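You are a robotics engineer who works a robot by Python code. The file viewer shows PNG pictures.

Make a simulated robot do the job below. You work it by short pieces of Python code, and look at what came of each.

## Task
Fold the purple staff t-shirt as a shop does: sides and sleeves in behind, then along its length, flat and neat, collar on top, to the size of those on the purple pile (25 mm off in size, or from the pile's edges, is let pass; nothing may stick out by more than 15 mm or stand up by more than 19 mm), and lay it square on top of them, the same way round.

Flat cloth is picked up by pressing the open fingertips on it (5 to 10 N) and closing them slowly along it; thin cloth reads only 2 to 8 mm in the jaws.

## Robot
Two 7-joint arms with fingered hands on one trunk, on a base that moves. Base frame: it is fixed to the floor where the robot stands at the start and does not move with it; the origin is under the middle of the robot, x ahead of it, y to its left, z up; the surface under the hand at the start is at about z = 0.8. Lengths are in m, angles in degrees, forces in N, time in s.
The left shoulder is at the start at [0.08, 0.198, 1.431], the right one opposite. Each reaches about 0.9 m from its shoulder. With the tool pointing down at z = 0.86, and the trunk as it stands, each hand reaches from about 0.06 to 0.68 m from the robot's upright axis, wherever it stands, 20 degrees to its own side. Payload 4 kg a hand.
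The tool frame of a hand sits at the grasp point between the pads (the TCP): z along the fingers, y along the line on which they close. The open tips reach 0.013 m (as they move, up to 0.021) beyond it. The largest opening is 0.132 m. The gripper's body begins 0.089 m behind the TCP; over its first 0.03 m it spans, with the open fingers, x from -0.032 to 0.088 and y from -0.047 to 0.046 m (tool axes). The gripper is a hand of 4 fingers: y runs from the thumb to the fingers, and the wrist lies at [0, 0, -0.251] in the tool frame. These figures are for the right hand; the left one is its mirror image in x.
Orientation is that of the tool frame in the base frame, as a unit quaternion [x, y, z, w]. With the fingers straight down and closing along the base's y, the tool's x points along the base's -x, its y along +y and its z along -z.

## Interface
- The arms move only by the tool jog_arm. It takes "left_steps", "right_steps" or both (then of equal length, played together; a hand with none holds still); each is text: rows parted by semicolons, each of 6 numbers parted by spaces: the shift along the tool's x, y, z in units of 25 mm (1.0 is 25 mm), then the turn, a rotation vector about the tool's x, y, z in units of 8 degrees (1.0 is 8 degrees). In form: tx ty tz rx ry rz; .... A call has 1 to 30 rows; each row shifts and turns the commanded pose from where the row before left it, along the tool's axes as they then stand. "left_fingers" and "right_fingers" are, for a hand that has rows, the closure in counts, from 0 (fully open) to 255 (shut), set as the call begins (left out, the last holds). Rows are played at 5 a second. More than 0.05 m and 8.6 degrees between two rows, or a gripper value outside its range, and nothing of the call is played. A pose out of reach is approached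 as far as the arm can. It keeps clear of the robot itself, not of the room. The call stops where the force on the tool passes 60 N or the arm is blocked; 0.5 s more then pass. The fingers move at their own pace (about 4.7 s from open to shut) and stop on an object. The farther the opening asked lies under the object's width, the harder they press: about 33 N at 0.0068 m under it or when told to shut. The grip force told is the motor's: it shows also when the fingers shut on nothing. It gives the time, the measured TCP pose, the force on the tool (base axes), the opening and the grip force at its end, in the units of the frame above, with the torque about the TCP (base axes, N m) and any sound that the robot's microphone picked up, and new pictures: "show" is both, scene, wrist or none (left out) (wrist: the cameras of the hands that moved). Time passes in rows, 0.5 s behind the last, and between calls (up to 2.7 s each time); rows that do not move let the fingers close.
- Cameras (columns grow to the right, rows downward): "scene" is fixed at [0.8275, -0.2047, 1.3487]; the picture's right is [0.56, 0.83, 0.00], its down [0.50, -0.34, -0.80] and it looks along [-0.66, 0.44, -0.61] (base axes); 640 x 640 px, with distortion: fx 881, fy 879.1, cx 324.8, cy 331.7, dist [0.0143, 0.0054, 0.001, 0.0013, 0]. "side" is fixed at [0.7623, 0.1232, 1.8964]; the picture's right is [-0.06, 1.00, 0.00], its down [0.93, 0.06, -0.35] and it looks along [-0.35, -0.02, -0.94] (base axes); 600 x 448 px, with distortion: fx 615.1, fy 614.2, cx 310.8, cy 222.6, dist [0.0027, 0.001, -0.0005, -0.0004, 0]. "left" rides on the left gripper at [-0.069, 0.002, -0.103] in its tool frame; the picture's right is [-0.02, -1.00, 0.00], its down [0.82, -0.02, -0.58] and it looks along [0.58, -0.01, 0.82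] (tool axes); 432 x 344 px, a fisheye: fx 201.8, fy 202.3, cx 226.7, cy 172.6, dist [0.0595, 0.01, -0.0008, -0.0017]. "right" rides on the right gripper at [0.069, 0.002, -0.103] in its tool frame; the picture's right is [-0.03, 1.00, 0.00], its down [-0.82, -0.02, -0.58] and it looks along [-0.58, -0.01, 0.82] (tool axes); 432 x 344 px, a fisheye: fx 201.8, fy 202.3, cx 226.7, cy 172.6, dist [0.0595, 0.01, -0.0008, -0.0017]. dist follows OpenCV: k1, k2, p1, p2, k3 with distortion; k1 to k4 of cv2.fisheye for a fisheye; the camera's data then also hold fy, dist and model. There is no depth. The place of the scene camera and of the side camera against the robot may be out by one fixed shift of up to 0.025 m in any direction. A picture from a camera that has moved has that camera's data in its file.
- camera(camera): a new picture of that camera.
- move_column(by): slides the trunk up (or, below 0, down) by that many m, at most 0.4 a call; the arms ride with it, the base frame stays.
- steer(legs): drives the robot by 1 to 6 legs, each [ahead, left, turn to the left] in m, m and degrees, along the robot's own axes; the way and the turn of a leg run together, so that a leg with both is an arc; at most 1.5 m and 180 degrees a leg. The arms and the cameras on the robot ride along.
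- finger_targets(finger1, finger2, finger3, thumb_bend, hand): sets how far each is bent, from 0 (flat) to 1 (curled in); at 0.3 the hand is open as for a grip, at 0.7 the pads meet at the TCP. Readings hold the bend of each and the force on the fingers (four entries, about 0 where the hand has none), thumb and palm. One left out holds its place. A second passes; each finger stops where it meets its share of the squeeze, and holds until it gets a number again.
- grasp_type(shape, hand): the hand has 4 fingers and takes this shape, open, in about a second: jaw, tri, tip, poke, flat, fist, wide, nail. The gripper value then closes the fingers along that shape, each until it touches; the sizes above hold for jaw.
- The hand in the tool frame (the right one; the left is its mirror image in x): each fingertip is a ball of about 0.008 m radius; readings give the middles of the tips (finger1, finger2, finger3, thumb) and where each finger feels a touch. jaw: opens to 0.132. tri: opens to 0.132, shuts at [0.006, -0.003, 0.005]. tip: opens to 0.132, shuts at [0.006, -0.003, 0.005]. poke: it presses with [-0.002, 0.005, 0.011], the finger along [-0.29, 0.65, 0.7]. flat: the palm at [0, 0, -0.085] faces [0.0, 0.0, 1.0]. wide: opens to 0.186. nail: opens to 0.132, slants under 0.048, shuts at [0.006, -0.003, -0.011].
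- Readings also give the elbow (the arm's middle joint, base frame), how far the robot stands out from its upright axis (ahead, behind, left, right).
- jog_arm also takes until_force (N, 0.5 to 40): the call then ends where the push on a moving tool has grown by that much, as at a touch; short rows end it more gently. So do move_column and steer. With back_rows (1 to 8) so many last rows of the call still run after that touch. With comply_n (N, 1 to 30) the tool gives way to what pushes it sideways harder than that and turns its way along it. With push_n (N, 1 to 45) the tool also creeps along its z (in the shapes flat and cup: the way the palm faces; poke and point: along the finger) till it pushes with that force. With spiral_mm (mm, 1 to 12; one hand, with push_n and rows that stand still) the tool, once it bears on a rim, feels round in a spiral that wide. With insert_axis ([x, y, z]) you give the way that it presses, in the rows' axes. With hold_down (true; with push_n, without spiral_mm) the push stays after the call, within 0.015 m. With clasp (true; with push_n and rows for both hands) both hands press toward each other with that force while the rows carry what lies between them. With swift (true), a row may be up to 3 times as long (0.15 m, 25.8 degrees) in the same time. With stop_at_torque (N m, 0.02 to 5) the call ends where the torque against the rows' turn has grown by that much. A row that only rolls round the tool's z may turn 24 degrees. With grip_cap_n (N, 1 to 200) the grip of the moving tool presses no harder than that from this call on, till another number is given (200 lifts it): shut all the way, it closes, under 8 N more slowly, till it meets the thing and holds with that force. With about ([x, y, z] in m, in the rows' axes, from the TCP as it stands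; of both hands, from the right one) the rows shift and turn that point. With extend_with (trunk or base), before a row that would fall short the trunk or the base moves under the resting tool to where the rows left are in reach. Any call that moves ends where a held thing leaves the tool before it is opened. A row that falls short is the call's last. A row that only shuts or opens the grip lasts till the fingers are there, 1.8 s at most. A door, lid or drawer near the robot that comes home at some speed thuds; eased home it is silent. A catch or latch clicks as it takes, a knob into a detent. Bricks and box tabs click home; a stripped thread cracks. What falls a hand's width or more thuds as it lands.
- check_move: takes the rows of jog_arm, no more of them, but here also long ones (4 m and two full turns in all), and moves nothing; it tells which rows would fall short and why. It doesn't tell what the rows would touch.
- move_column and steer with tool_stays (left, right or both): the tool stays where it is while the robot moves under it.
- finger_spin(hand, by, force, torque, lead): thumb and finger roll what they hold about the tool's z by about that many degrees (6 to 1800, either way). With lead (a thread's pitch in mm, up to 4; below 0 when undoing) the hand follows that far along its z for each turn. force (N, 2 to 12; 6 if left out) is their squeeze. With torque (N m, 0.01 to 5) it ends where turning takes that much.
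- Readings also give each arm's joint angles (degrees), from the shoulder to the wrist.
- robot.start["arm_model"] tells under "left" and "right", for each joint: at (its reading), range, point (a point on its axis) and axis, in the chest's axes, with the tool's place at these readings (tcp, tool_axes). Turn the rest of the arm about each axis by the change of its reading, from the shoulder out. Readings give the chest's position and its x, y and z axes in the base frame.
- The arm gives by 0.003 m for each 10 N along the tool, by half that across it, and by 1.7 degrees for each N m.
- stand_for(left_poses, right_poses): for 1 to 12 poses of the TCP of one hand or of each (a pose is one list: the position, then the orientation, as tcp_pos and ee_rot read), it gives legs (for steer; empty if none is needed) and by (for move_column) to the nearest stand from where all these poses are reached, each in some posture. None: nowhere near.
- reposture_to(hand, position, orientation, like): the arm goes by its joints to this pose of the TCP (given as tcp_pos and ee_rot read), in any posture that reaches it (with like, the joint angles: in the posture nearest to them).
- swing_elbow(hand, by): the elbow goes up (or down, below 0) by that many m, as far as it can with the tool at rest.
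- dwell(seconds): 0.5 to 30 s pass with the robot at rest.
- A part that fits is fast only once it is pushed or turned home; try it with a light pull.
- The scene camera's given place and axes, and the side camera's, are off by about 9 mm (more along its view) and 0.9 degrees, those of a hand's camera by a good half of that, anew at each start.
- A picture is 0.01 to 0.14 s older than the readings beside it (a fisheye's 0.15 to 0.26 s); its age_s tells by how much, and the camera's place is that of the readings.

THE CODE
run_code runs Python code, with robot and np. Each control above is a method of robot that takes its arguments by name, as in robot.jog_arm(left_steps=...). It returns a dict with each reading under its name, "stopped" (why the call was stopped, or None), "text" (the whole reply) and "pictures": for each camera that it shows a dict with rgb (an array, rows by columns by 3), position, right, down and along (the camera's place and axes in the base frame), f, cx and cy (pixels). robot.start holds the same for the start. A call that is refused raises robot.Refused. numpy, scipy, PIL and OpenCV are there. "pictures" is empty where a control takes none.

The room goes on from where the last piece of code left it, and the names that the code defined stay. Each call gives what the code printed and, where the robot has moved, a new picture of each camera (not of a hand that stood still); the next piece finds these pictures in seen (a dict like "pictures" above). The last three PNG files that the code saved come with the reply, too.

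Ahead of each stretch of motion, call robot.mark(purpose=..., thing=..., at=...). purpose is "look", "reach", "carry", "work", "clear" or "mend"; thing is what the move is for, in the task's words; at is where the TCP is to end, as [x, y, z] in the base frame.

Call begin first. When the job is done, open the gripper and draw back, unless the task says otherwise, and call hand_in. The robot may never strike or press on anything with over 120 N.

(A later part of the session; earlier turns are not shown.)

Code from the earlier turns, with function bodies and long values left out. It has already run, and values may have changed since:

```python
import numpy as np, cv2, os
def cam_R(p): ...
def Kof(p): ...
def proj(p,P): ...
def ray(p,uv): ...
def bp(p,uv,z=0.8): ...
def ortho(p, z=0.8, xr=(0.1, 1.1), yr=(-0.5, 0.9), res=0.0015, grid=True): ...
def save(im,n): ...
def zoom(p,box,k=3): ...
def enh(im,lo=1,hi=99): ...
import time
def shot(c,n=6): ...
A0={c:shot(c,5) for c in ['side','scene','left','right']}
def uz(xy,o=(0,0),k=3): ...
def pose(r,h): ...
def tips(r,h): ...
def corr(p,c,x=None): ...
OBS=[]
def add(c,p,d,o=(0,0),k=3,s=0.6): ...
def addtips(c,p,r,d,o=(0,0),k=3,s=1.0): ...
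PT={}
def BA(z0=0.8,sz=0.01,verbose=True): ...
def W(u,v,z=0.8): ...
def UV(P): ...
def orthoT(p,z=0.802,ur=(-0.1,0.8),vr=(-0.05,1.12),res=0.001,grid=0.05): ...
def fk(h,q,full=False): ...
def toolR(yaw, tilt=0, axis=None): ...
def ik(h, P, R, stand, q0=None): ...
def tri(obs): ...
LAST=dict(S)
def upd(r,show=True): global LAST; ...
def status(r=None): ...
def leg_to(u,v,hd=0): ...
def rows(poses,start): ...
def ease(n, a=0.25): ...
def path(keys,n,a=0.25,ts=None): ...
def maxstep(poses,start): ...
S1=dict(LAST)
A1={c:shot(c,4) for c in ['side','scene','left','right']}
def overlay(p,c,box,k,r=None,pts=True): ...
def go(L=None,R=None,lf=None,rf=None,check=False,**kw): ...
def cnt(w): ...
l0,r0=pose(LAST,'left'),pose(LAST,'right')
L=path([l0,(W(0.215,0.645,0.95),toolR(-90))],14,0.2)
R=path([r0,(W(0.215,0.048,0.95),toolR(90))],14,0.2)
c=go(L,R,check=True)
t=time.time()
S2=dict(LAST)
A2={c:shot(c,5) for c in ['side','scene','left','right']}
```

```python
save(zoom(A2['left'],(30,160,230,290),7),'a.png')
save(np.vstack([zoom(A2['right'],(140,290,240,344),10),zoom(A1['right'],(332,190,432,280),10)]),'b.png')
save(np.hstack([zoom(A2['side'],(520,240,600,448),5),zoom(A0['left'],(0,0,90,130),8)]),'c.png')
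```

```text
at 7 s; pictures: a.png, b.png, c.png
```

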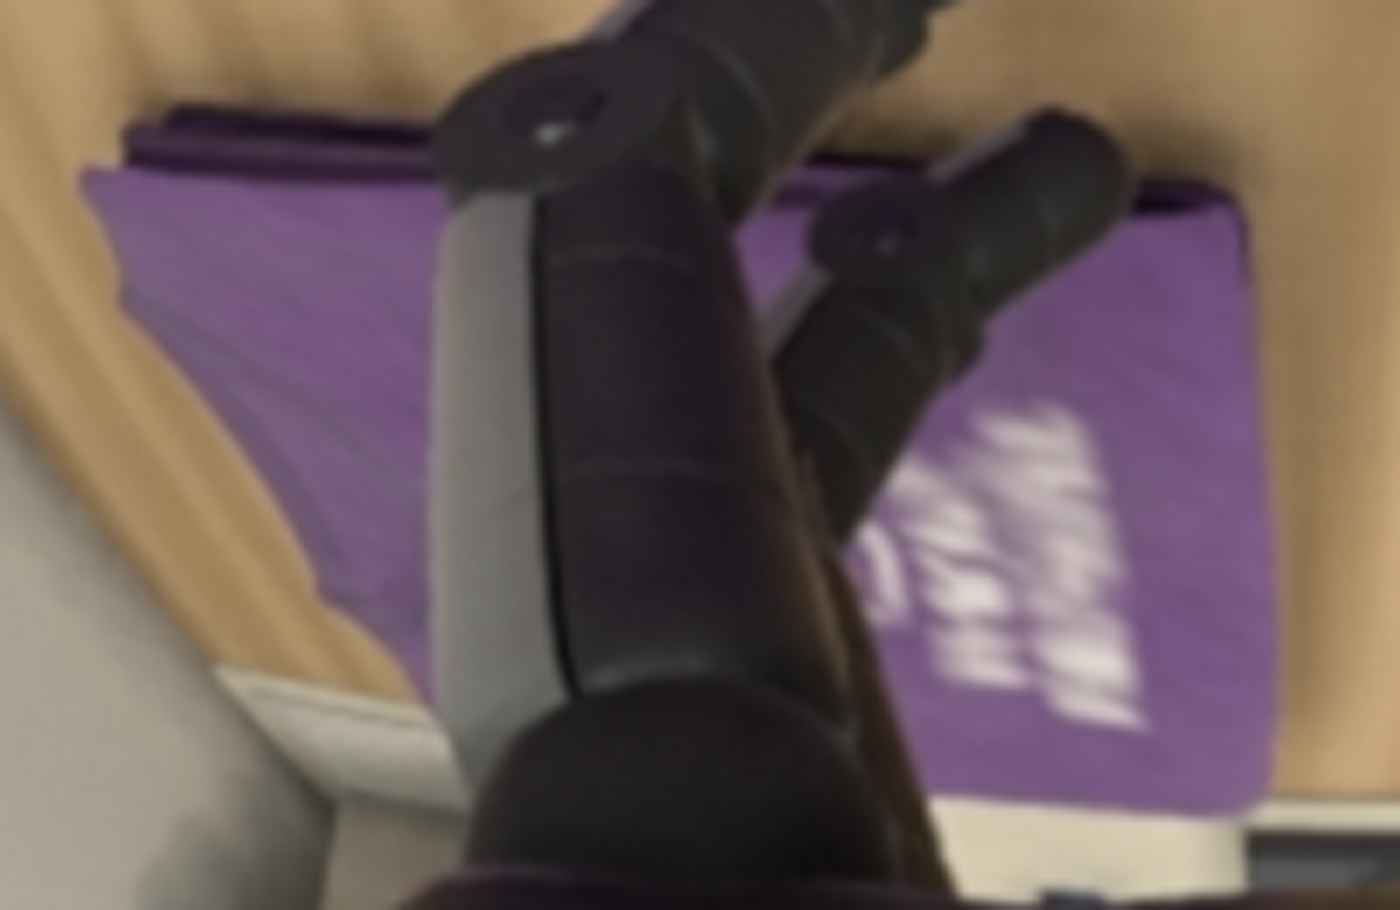

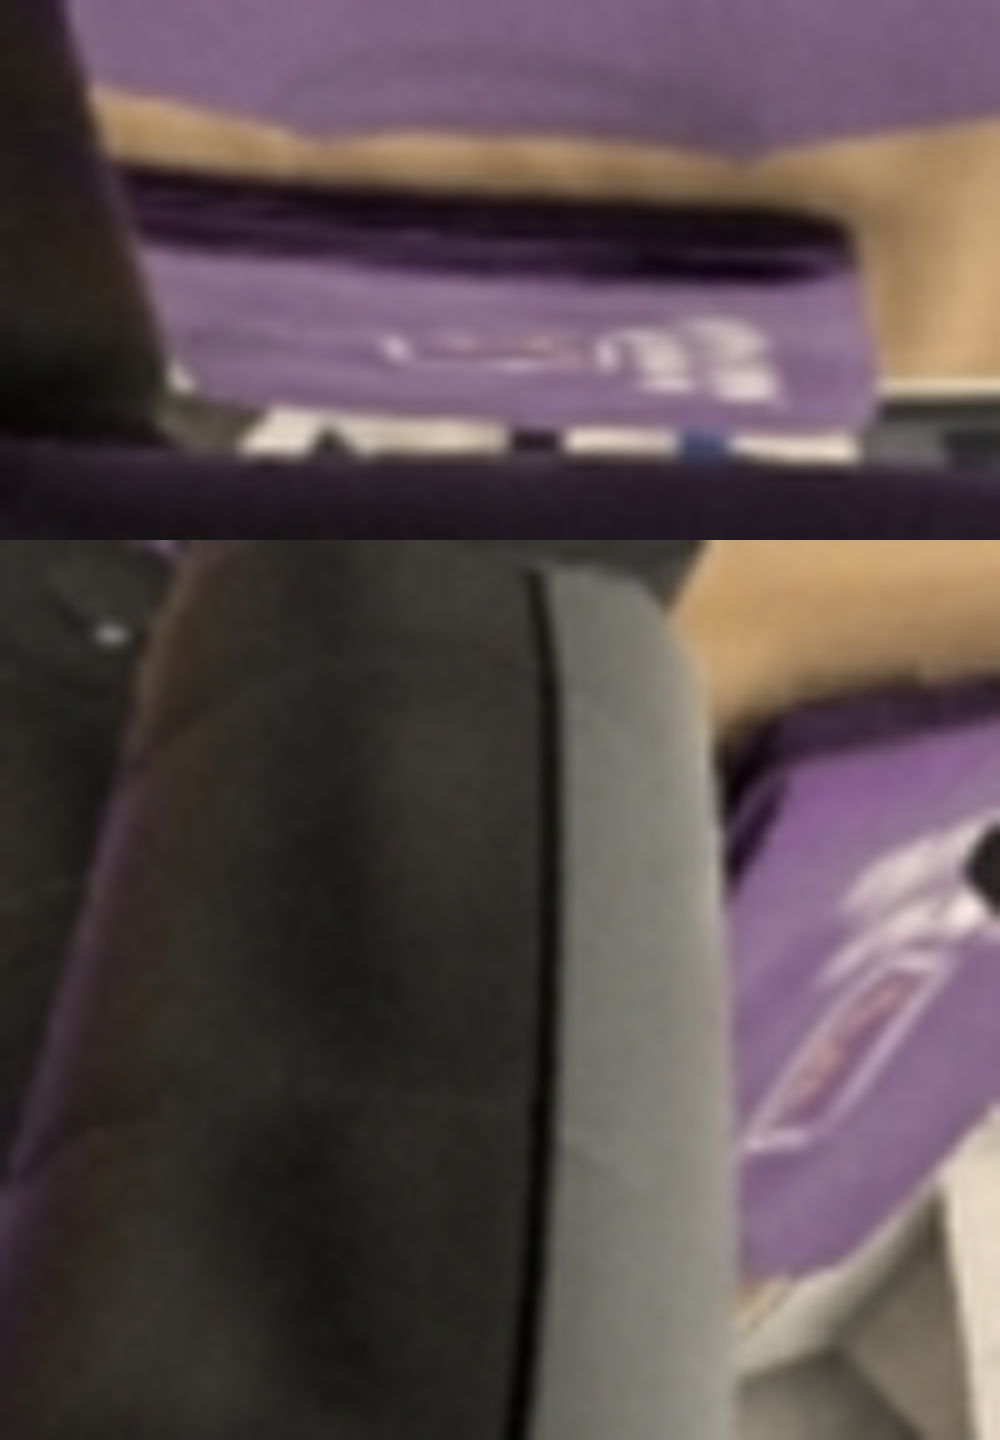

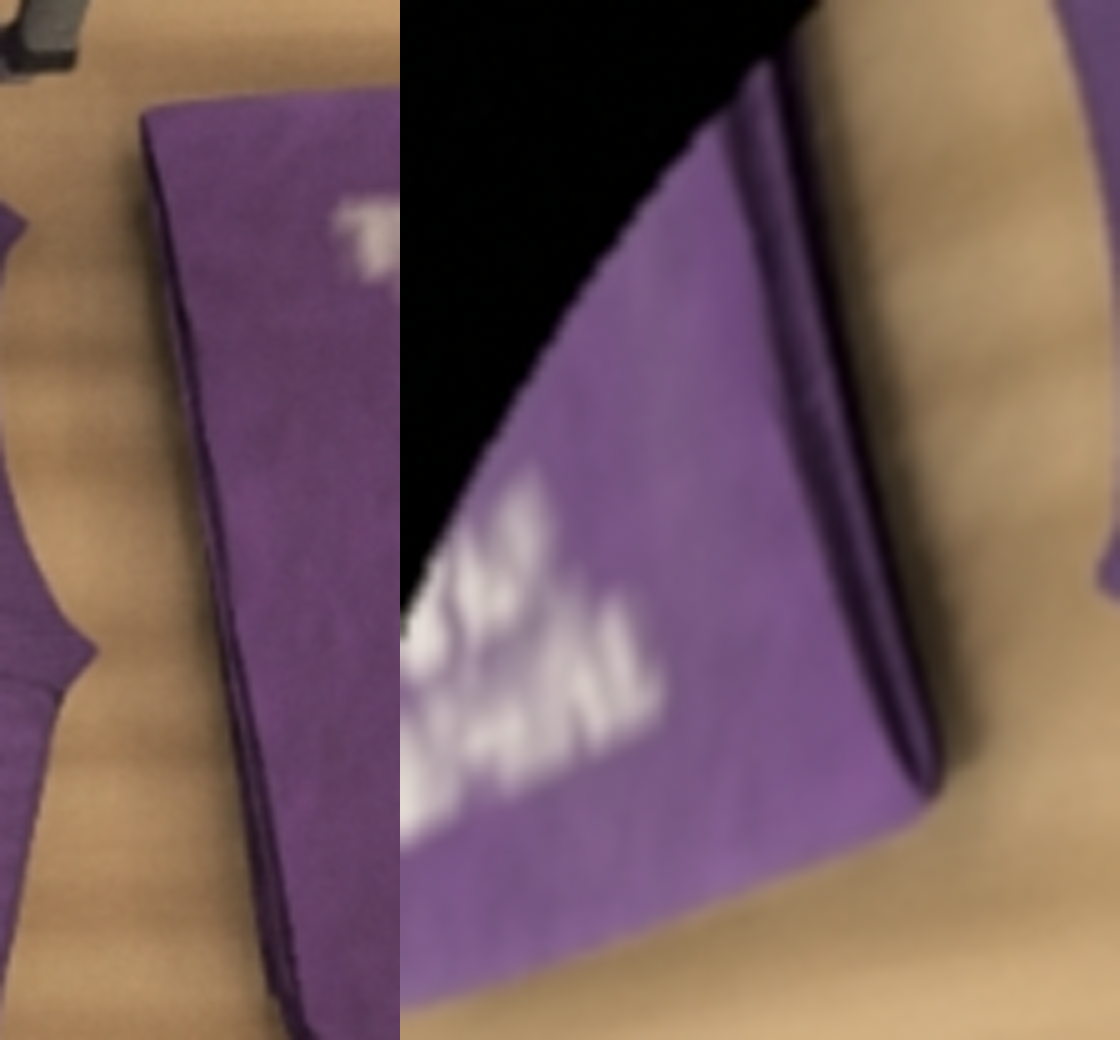

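```python
add('left',A2['left'],dict(ct_f=(286,469),cb_f=(258,446),ct_n=(551,471),cb_n=(583,440),sh_n=(836,366)))
add('right',A2['right'],dict(T_nr=(1155,222),hem_n=(946,240),hem_f=(17,348),pit_n=(831,800),under_n=(891,783),R=(609,781)))
add('right',A2['right'],dict(ct_n=(752,166),ct_f=(312,143)),(140,290),10)
add('right',A1['right'],dict(T_nr=(204,359),under_n=(911,420),pit_n=(929,489),hem_f=(467,852),T_fr=(484,892)))
add('left',A1['left'],dict(T_nl=(58,406),sh_n=(574,102),pit_n=(1018,223),under_n=(1034,310)))
OBS[:]=[o for o in OBS if not(isinstance(o[2],str) and o[2] in('tip_n','X_pile'))]
add('left',A2['left'],dict(X_pile=(1235,210),X_far=(80,172),X_txt=(1065,405)),(30,160),7,1.0)
add('side',A2['side'],dict(X_pile=(147,115),X_txt=(335,203)),(520,240),5,0.8)
add('left',A0['left'],dict(X_pile=(922-400,795),X_txt=(662-400,700)),(0,0),8,1.0)
add('right',A2['right'],dict(X_pile=(848,268),X_txt=(760,322)),(140,290),10,1.0)
add('right',A0['right'],dict(X_far=(1264,718)),s=1.0)
addtips('side',A1['side'],S1,dict(r2=(153,267),r1=(506,259),l2=(921,310),l3=(932,388),l0=(1291,374)),(200,40),4,0.7)
PT.pop('tip_n',None)
ZT=BA()
for n in PT: print(n,UV(PT[n]).round(4))
q=corr(A2['left'],'left')
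for z in(0.825,0.83,0.835):
    print(z,UV(bp(q,[uz(a,(30,160),7) for a in[(1235,210),(1278,600),(1250,812),(930,795),(80,172),(120,298),(320,598),(430,705),(700,198)]],z))[:,:2].round(3).tolist())
print('bottom',UV(bp(q,[uz(a,(30,160),7) for a in[(170,105),(1210,180)]],0.806))[:,:2].round(3).tolist())
```

```text
res side pit_n [-1.8 -1.1]
  res right under_n [-0.4 -0.9]
  res scene pit_n [ 2.3 -0.2]
  res side [0.36135284 0.18423615 0.9935    ] [0.7 0.8]
  res side [0.39674897 0.33226565 0.9933    ] [-1.2 -0.3]
  res right hem_f [ 0.4 -1.1]
  res right ct_f [0.9 0.2]
  res side [0.19332087 0.09904898 0.9944504 ] [-1.  -0.5]
  res side [0.2075893  0.27863894 0.99404881] [1.  0.5]
  res side [0.22742484 0.42954276 0.99354951] [-1.1  0.3]
cost 39.85219239289315 zt 0.800364680967797
side [-14.6 -10.1  -0.8] [ 0.23  0.09 -0.39]
scene [-24.3  -1.4 -13.9] [0.44 0.37 1.52]
left [  0.8   0.1 -11.1] [ 0.44  0.17 -0.24]
right [2.7 0.9 7.3] [ 0.34 -0.17  0.05]
P [0.4816 0.1964 0.8024]
R [0.4696 0.1624 0.8025]
T_fr [ 0.963  -0.185   0.8004]
T_nl [0.1198 0.8152 0.8003]
T_nr [ 0.2309 -0.2595  0.7998]
X_far [0.7095 0.5558 0.8359]
X_pile [0.3961 0.5244 0.8282]
X_txt [0.4289 0.585  0.8365]
cb_f [0.6023 0.4896 0.8028]
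cb_n [0.4193 0.4685 0.8021]
ct_f [0.5877 0.5029 0.8024]
ct_n [0.4338 0.4873 0.8023]
hem_f [ 0.8265 -0.1797  0.8027]
hem_n [ 0.3341 -0.2298  0.8026]
pit_n [0.2901 0.1841 0.8017]
sh_n [0.3063 0.4146 0.802 ]
under_n [0.2467 0.1594 0.8033]
P [0.2955 0.4275 0.8024]
R [0.28   0.3949 0.8025]
T_fr [ 0.7351 -0.0014  0.8004]
T_nl [-8.0000e-04  1.0802e+00  8.0030e-01]
T_nr [-8.000e-04 -2.000e-04  7.998e-01]
X_pile [0.2442 0.7626 0.8282]
cb_f [0.4457 0.7067 0.8028]
cb_n [0.2614 0.7046 0.8021]
ct_f [0.4325 0.7215 0.8024]
ct_n [0.2778 0.7217 0.8023]
hem_f [0.5998 0.0179 0.8027]
hem_n [0.1049 0.0187 0.8026]
pit_n [0.1037 0.435  0.8017]
sh_n [0.1435 0.6625 0.802 ]
under_n [0.058  0.4148 0.8033]
X_far [0.5591 0.7616 0.8359]
X_txt [0.283  0.8195 0.8365]
0.825 [[0.243, 0.767], [0.237, 0.913], [0.25, 1.05], [0.369, 1.053], [0.577, 0.771], [0.592, 0.82], [0.592, 0.969], [0.576, 1.036], [0.369, 0.768]]
0.83 [[0.243, 0.762], [0.236, 0.906], [0.25, 1.04], [0.366, 1.043], [0.569, 0.767], [0.584, 0.815], [0.584, 0.96], [0.569, 1.026], [0.366, 0.764]]
0.835 [[0.242, 0.758], [0.236, 0.899], [0.249, 1.03], [0.362, 1.033], [0.562, 0.763], [0.576, 0.81], [0.576, 0.952], [0.561, 1.016], [0.363, 0.76]]
bottom [[0.549, 0.761], [0.251, 0.774]]
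at 7 s; pictures: none, as the robot has not moved
```

```python
robot.mark(purpose='reach',thing='purple staff t-shirt',at=W(0.214,0.647,0.815).tolist())
L=path([pose(LAST,'left'),(W(0.214,0.647,0.821),toolR(-90))],7,0.3); R=path([pose(LAST,'right'),(W(0.214,0.047,0.821),toolR(90))],7,0.3)
r=go(L,R)
Z=lambda n:'; '.join(['0 0 0 0 0 0']*n)
r=upd(robot.jog_arm(left_steps=Z(5),right_steps=Z(5),push_n=7))
print(r['text'])
```

```text
t 8.4 stopped None
  left uvz [0.2136 0.6479 0.8205] F [1.5, 0.3, 2.1] w 0.0501 gf 0.0 ff [0.1, 0.1, 0.0, 0.1, 0.1, 0.0] q [12, 18, 13, 52, 31, -101, 19]
  right uvz [0.2139 0.048  0.8214] F [1.8, 1.2, 1.5] w 0.0494 gf 0.1 ff [0.1, 0.0, 0.0, 0.0, 0.0, 0.1] q [13, 12, 37, 29, 153, 92, -41]
  base [-0.326  0.352] 0.0 chest z 1.4262
t 9.8 stopped None
  left uvz [0.2134 0.6473 0.8163] F [0.6, 0.8, 4.4] w 0.0502 gf 0.0 ff [0.1, 0.0, 0.0, 0.0, 0.0, 0.0] q [12, 19, 13, 52, 31, -100, 18]
  right uvz [0.2147 0.0481 0.8159] F [-1.1, 1.5, 7.8] w 0.0501 gf 0.1 ff [0.0, 0.0, 0.0, 0.0, 0.0, 0.1] q [13, 13, 35, 28, 153, 91, -40]
  base [-0.326  0.352] 0.0 chest z 1.4263
clock: 9.8
left_tcp_pos: [0.3774, 0.4066, 0.8163]
left_ee_rot: [0.67, 0.742, 0.0, 0.0]
left_force: [0.6, 0.8, 4.4]
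left_mean force: [0.69, 0.95, 2.82]
left_wrist_torque: [0.02, -0.03, 0.01]
left_grip_width: 0.0502
left_grasp_force: 0.0
left_shape: jaw
left_bend: [0.55, 0.55, 0.55, 0.55]
left_finger forces: [0.1, 0.0, 0.0, 0.0, 0.0, 0.0]
left_fingertips: [[-0.0179, 0.033, 0.0052], [0.0178, 0.0336, 0.0054], [0.019, -0.0325, 0.0048], [-0.0178, -0.0329, 0.005]]
left_joint angles: [12.0, 18.6, 12.6, 51.6, 30.6, -99.6, 18.5]
left_elbow: [0.092, 0.315, 1.142]
right_tcp_pos: [0.4403, -0.1893, 0.8159]
right_ee_rot: [0.744, -0.668, -0.003, 0.0]
right_force: [-1.1, 1.5, 7.8]
right_mean force: [0.8, 1.1, 3.78]
right_wrist_torque: [-0.38, -0.04, 0.31]
right_grip_width: 0.0501
right_grasp_force: 0.1
right_shape: jaw
right_bend: [0.55, 0.55, 0.55, 0.55]
right_finger forces: [0.0, 0.0, 0.0, 0.0, 0.0, 0.1]
right_fingertips: [[0.0181, 0.0332, 0.0053], [-0.0183, 0.0328, 0.0054], [-0.0189, -0.0332, 0.0057], [0.018, -0.0332, 0.0046]]
right_joint angles: [13.2, 13.0, 34.9, 28.1, 153.4, 90.8, -40.4]
right_elbow: [0.154, -0.155, 1.177]
left joints allow a turn about the tool's z of: [190.0, -150.0]
right joints allow a turn about the tool's z of: [210.0, -130.0]
trunk travel left (down, up): [-0.836, 0.004]
robot x, y, heading: [-0.1292, 0.0578, 5.9]
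stands out: [0.61, 0.28, 0.35, 0.4]
chest position: [-0.1284, 0.0579, 1.4263]
chest axes: [[0.9947, 0.1029, -0.0018], [-0.1029, 0.9947, -0.0003], [0.0017, 0.0005, 1.0]]
at 10 s; pictures: scene, right, left, side
```

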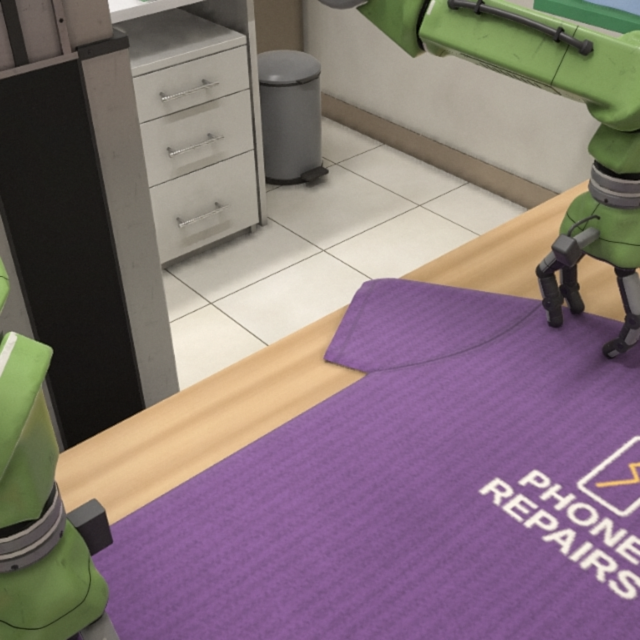

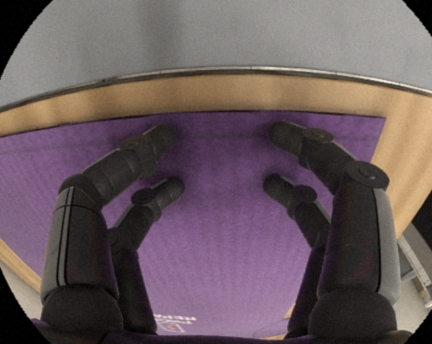

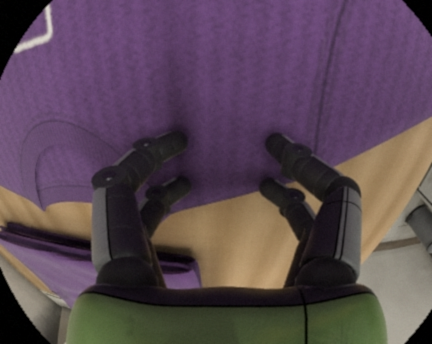

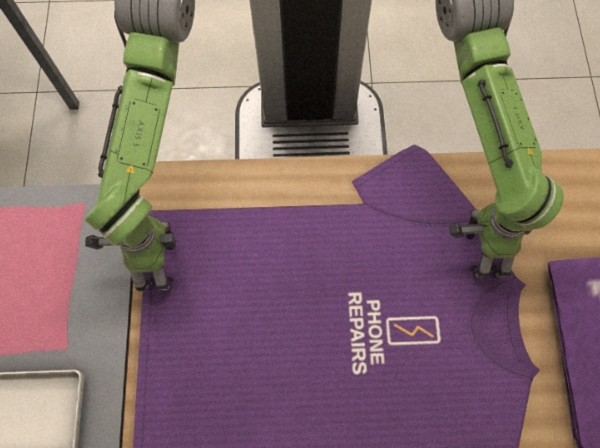

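```python
r=upd(robot.jog_arm(left_steps=Z(3),right_steps=Z(3),push_n=8))
r=upd(robot.jog_arm(left_steps=Z(10),right_steps=Z(10),push_n=8,left_fingers=255,right_fingers=255))
print(r['text'])
```

```text
t 10.6 stopped None
  left uvz [0.2136 0.6473 0.8158] F [0.2, 0.4, 7.0] w 0.0502 gf 0.1 ff [0.0, 0.1, 0.1, 0.0, 0.1, 0.1] q [12, 19, 12, 52, 30, -99, 18]
  right uvz [0.2146 0.048  0.8158] F [-1.0, 2.0, 8.6] w 0.0501 gf 0.1 ff [0.1, 0.0, 0.0, 0.1, 0.0, 0.0] q [13, 13, 35, 28, 153, 91, -40]
  base [-0.326  0.352] 0.0 chest z 1.4263
t 15.0 stopped None
  left uvz [0.214  0.6471 0.8157] F [-0.4, 1.3, 7.8] w 0.0 gf 32.9 ff [0.0, 0.1, 0.0, 0.0, 0.0, 0.1] q [12, 19, 12, 51, 30, -99, 19]
  right uvz [0.2153 0.0484 0.8159] F [-0.1, 0.0, 7.8] w 0.0001 gf 33.5 ff [0.1, 0.1, 0.1, 0.1, 0.0, 0.0] q [13, 13, 35, 28, 154, 90, -40]
  base [-0.326  0.352] 0.0 chest z 1.4262
clock: 15.0
left_tcp_pos: [0.378, 0.4065, 0.8157]
left_ee_rot: [0.668, 0.744, 0.0, 0.001]
left_force: [-0.4, 1.3, 7.8]
left_mean force: [-0.2, 1.06, 7.6]
left_wrist_torque: [-0.13, -0.03, -0.05]
left_grip_width: 0.0
left_grasp_force: 32.9
left_shape: jaw
left_bend: [0.68, 0.68, 0.71, 0.7]
left_finger forces: [0.0, 0.1, 0.0, 0.0, 0.0, 0.1]
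left_fingertips: [[-0.0186, 0.0114, 0.0052], [0.0175, 0.0122, 0.0056], [0.0183, -0.0055, 0.0052], [-0.0193, -0.0056, 0.0052]]
left_joint angles: [12.0, 19.0, 12.4, 51.2, 30.5, -99.0, 18.6]
left_elbow: [0.093, 0.315, 1.143]
right_tcp_pos: [0.4408, -0.1889, 0.8159]
right_ee_rot: [0.744, -0.668, -0.001, -0.004]
right_force: [-0.1, 0.0, 7.8]
right_mean force: [1.57, 0.06, 7.17]
right_wrist_torque: [0.0, 0.35, 0.21]
right_grip_width: 0.0001
right_grasp_force: 33.5
right_shape: jaw
right_bend: [0.69, 0.7, 0.7, 0.7]
right_finger forces: [0.1, 0.1, 0.1, 0.1, 0.0, 0.0]
right_fingertips: [[0.0177, 0.0111, 0.0046], [-0.0177, 0.0078, 0.0048], [-0.0177, -0.0088, 0.0046], [0.0184, -0.006, 0.0051]]
right_joint angles: [13.2, 13.0, 34.8, 28.2, 153.7, 90.5, -40.4]
right_elbow: [0.154, -0.155, 1.177]
left joints allow a turn about the tool's z of: [190.0, -150.0]
right joints allow a turn about the tool's z of: [210.0, -130.0]
trunk travel left (down, up): [-0.836, 0.004]
robot x, y, heading: [-0.1292, 0.0578, 5.9]
stands out: [0.6, 0.28, 0.35, 0.4]
chest position: [-0.1294, 0.0574, 1.4262]
chest axes: [[0.9947, 0.1029, -0.001], [-0.1029, 0.9947, 0.0], [0.001, 0.0001, 1.0]]
at 15 s; pictures: scene, right, left, side
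```

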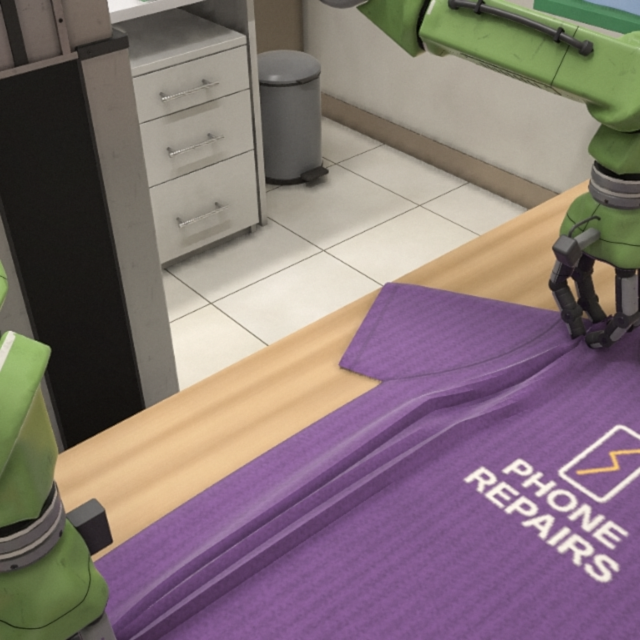

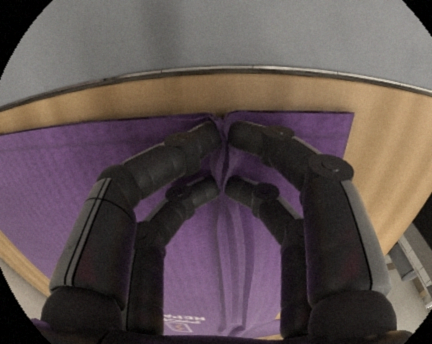

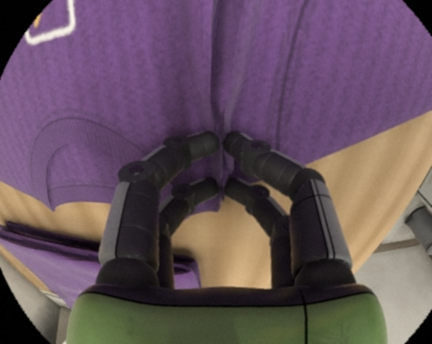

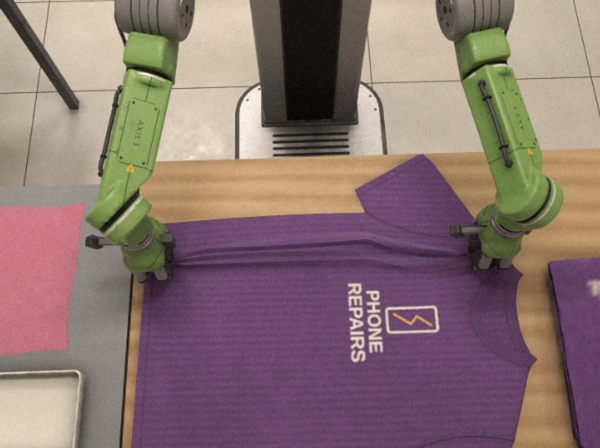

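```python
A3={c:shot(c,4) for c in ['scene','left','right']}
def gam(im,g=0.6): return (255*(im/255.)**g).astype(np.uint8)
save(np.hstack([gam(zoom(A3['left'],(160,90,280,230),6)),gam(zoom(A3['right'],(160,90,280,230),6))]),'a.png')
save(gam(zoom(A3['scene'],(340,260,640,480),4),0.8),'b.png')
```

```text
at 19 s; pictures: a.png, b.png
```

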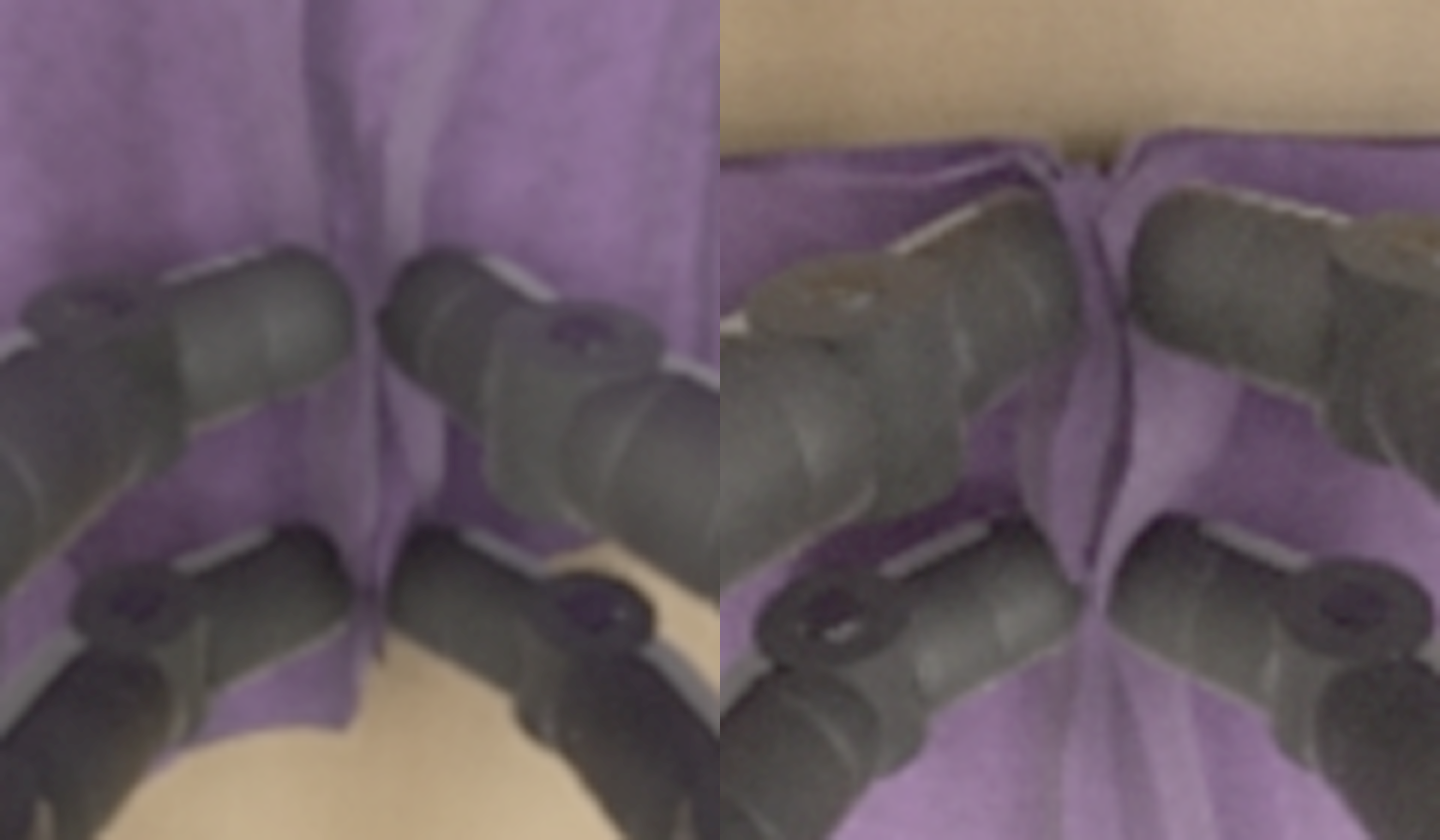

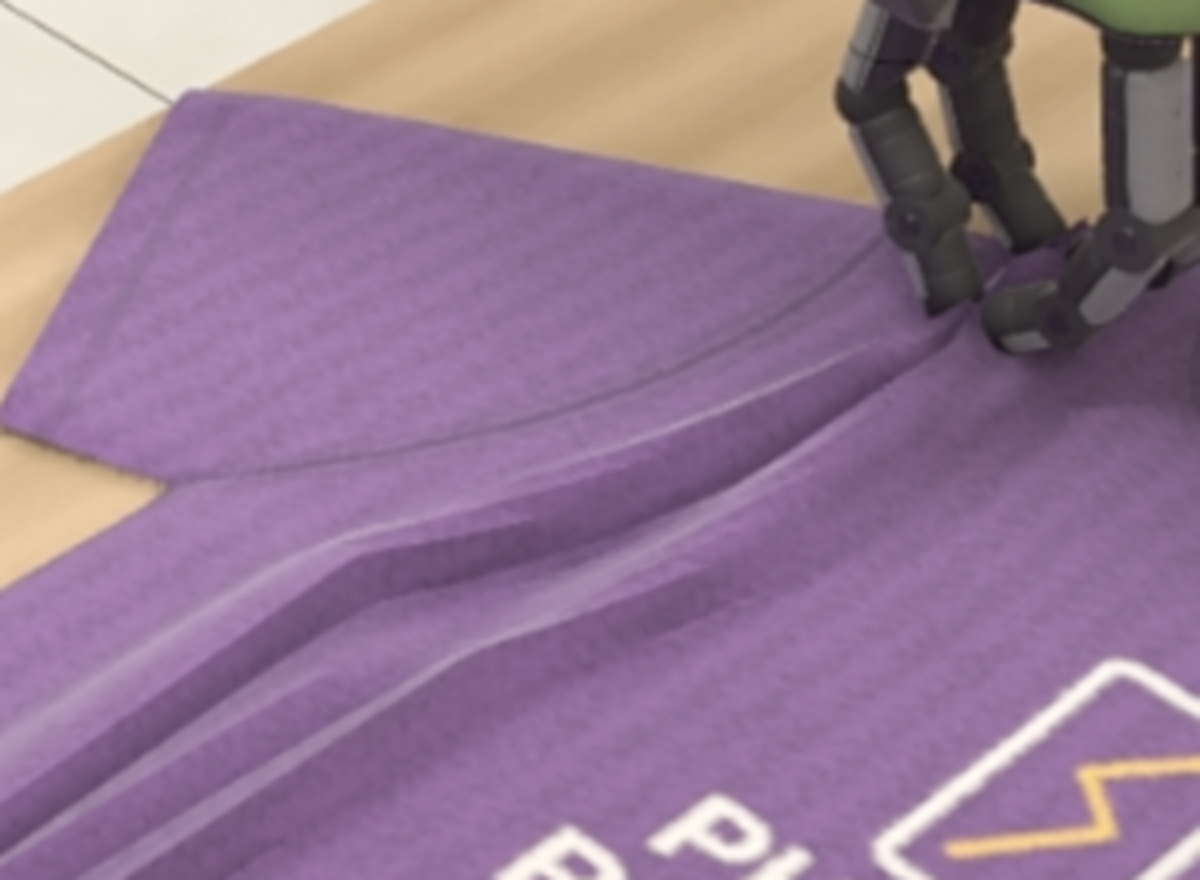

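```python
robot.mark(purpose='work',thing='purple staff t-shirt',at=W(-0.02,0.649,1.35).tolist())
L=path([pose(LAST,'left'),(W(0.212,0.649,0.94),toolR(-90))],10,0.4); R=path([pose(LAST,'right'),(W(0.212,0.046,0.94),toolR(90))],10,0.4)
t=time.time(); r=go(L,R); print(time.time()-t)
```

```text
t 21.5 stopped None
  left uvz [0.2113 0.6485 0.9362] F [-0.5, -0.5, -1.7] w 0.0 gf 33.1 ff [0.0, 0.0, 0.1, 0.1, 0.1, 0.0] q [12, 8, 32, 62, 46, -129, 34]
  right uvz [0.2107 0.046  0.9361] F [0.7, 1.0, -0.6] w 0.0001 gf 33.3 ff [0.0, 0.0, 0.1, 0.1, 0.1, 0.1] q [13, 0, 59, 36, 142, 116, -52]
  base [-0.326  0.352] 0.0 chest z 1.4262
84.9926176071167
at 22 s; pictures: scene, right, left, side
```

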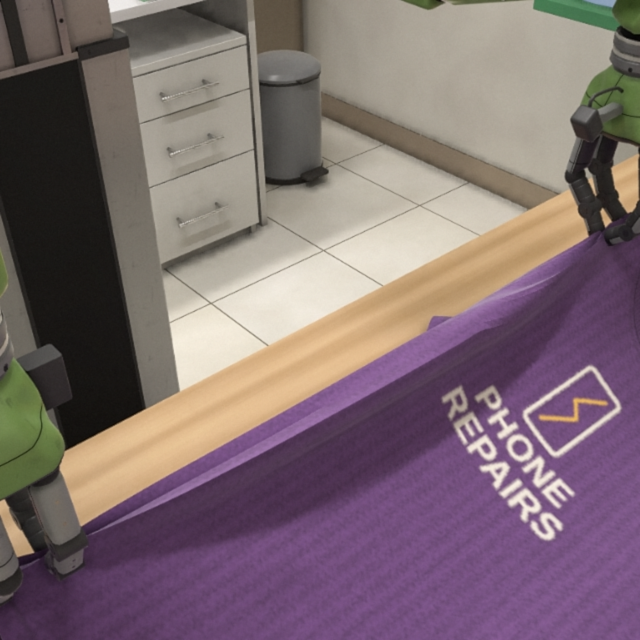

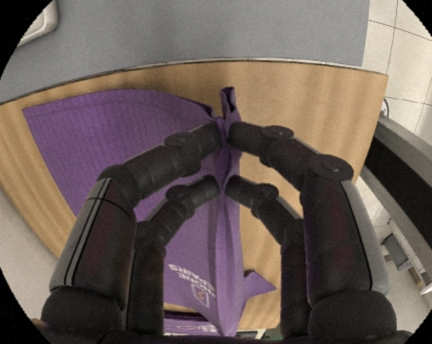

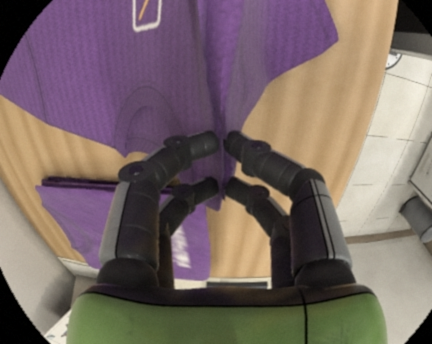

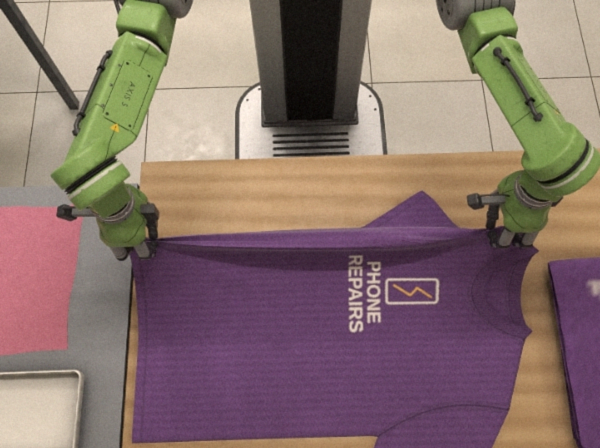

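```python
A4={c:shot(c,3) for c in ['side','scene']}
save(gam(zoom(A4['side'],(100,170,560,448),3),0.8),'a.png')
def two(keys,n,a=0.25,ts=None,vl=0.649,vr=0.046):
    L=path([pose(LAST,'left')]+[(W(u,vl,z),toolR(-90,t)) for u,z,t in keys],n,a,ts)
    R=path([pose(LAST,'right')]+[(W(u,vr,z),toolR(90,t)) for u,z,t in keys],n,a,ts)
    return L,R
L,R=two([(0.195,1.06,-15),(0.10,1.23,-42),(-0.01,1.335,-60)],20,0.3,vl=0.651,vr=0.044)
print(maxstep(L,pose(LAST,'left'))); print(go(L,R,check=True))
```

```text
(np.float64(0.0311445697590081), np.float64(4.174946152225047))
left hand would fall short: row 16, 20 (row 16: the arm would meet the robot's body; short by 0.027 m and 3.0 degrees; the last pose is in reach with the trunk moved by -0.2 m; with extend_with the robot looks for a place from which the rows are in reach)
right hand would fall short: row 18, 19, 20 (row 18: joint 5, 6 at its end (1 is at the shoulder); short by 0.01 m and 1.0 degrees; the last pose is in reach with the trunk moved by -0.2 m; with extend_with the robot looks for a place from which the rows are in reach)
left fingertips at the last pose, as now bent (base frame): [[0.168, 0.37, 1.343], [0.165, 0.406, 1.343], [0.156, 0.405, 1.329], [0.16, 0.368, 1.329]]
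right fingertips at the last pose, as now bent (base frame): [[0.218, -0.234, 1.326], [0.216, -0.198, 1.327], [0.226, -0.197, 1.34], [0.227, -0.234, 1.338]]
at 26 s; pictures: scene, side, a.png
```

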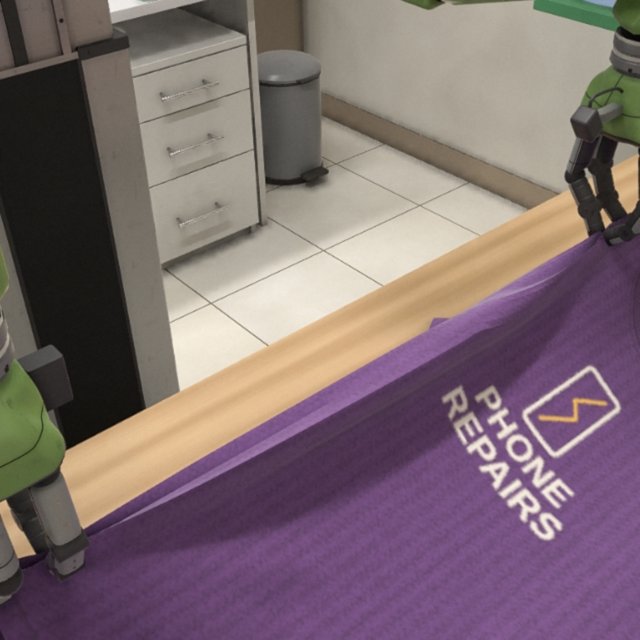

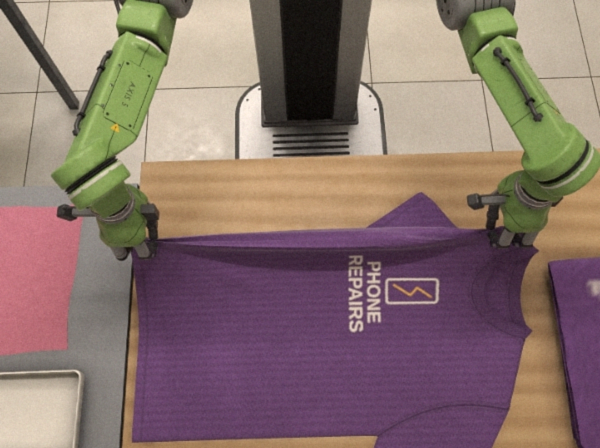

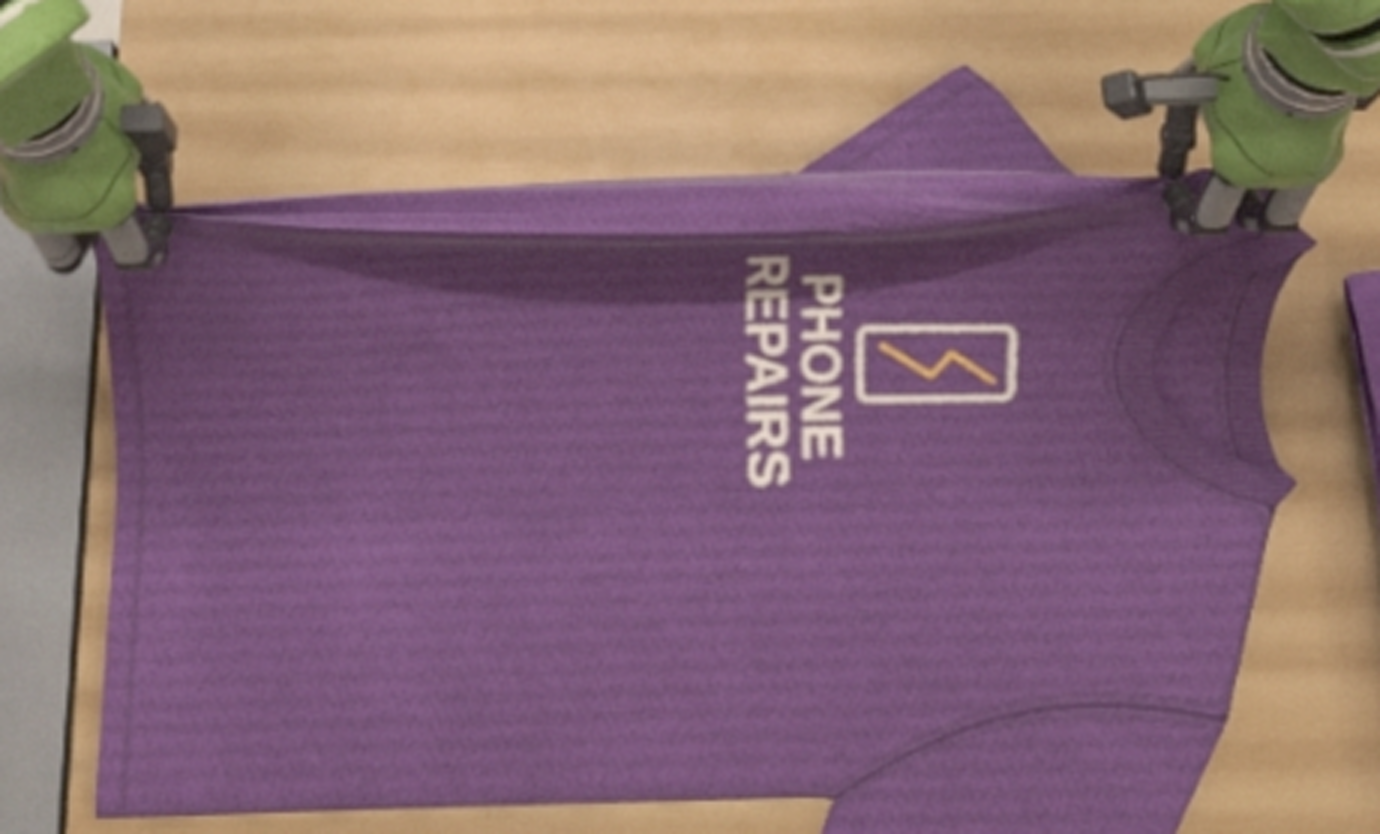

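```python
def short(t): return ' | '.join(l[:110] for l in t.split('\n') if 'fingertips' not in l)
for keys in ([(0.195,1.06,-22),(0.12,1.23,-55),(0.0,1.335,-75)],
             [(0.195,1.06,-25),(0.12,1.23,-62),(0.0,1.335,-90)],
             [(0.20,1.06,-22),(0.14,1.23,-52),(0.04,1.335,-70)],
             [(0.20,1.06,-25),(0.14,1.23,-58),(0.04,1.335,-80)],
             [(0.20,1.06,-20),(0.15,1.23,-48),(0.07,1.335,-62)]):
    L,R=two(keys,20,0.3,vl=0.651,vr=0.044); print(keys[-1],short(go(L,R,check=True)))
```

```text
(0.0, 1.335, -75) left hand would fall short: row 19, 20 (row 19: the arm would meet the robot's body; short by 0.005 m and 1.0  | right hand would fall short: row 14, 15, 16, 17, 18, 19 (row 14: joint 4, 5 at its end (1 is at the shoulder);
(0.0, 1.335, -90) right hand would fall short: row 12, 13, 14, 15, 16, 17, 18, 19 (row 12: joint 4, 5 at its end (1 is at the sh
(0.04, 1.335, -70) right hand would fall short: row 16, 17, 18, 19 (row 16: joint 4, 5 at its end (1 is at the shoulder); short b
(0.04, 1.335, -80) right hand would fall short: row 14, 15, 16, 17, 18, 19 (row 14: joint 4, 5 at its end (1 is at the shoulder);
(0.07, 1.335, -62) every row is in reach
at 29 s; pictures: scene, side
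```

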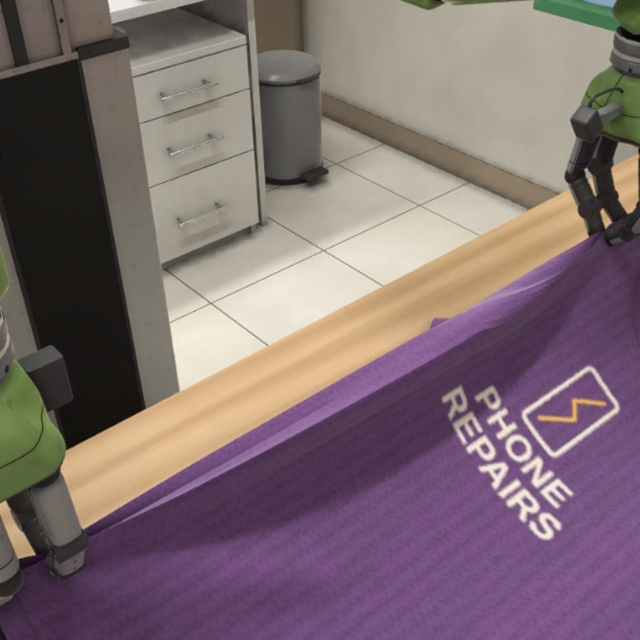

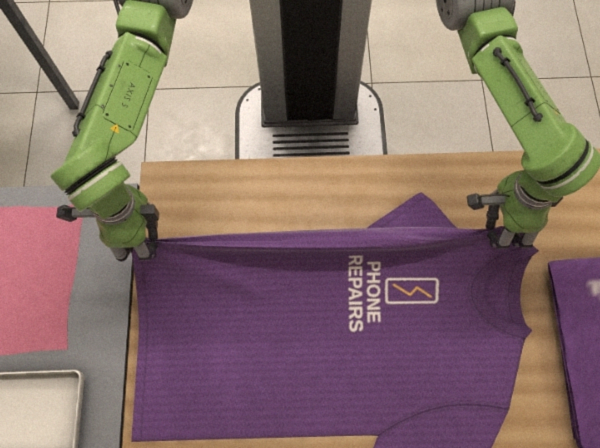

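```python
best=None
for ua,ti in [(0.03,-60),(0.04,-58),(0.04,-62),(0.05,-60),(0.06,-61),(0.07,-62)]:
    L,R=two([(0.20,1.06,-20),(0.145,1.23,-46),(ua,1.335,ti)],20,0.35,vl=0.652,vr=0.043); s=short(go(L,R,check=True)); print(ua,ti,s)
    if s.startswith('every'): best=(ua,ti); break
robot.mark(purpose='work',thing='purple staff t-shirt',at=W(best[0],0.652,1.335).tolist())
t=time.time(); r=go(L,R); print(time.time()-t)
```

```text
0.03 -60 every row is in reach
t 36.0 stopped stopped in row 13 (right hand): the arm was blocked (upper arm on the robot's body); the commanded pose is now the measured one
  left uvz [0.1621 0.6516 1.1963] F [-0.6, -0.3, 4.1] w 0.0 gf 33.1 ff [0.0, 0.1, 0.0, 0.0, 0.0, 0.0] q [22, -25, 63, 107, 64, -134, 36]
  right uvz [0.1622 0.0436 1.1976] F [-0.2, 2.9, -3.2] w 0.0 gf 33.1 ff [0.0, 0.1, 0.1, 0.0, 0.0, 0.1] q [24, -43, 86, 91, 155, 119, -58]
  base [-0.326  0.352] 0.0 chest z 1.4233
101.20537328720093
at 36 s; hardest press of base, trunk or arm so far: 58 N; pictures: scene, right, left, side
```

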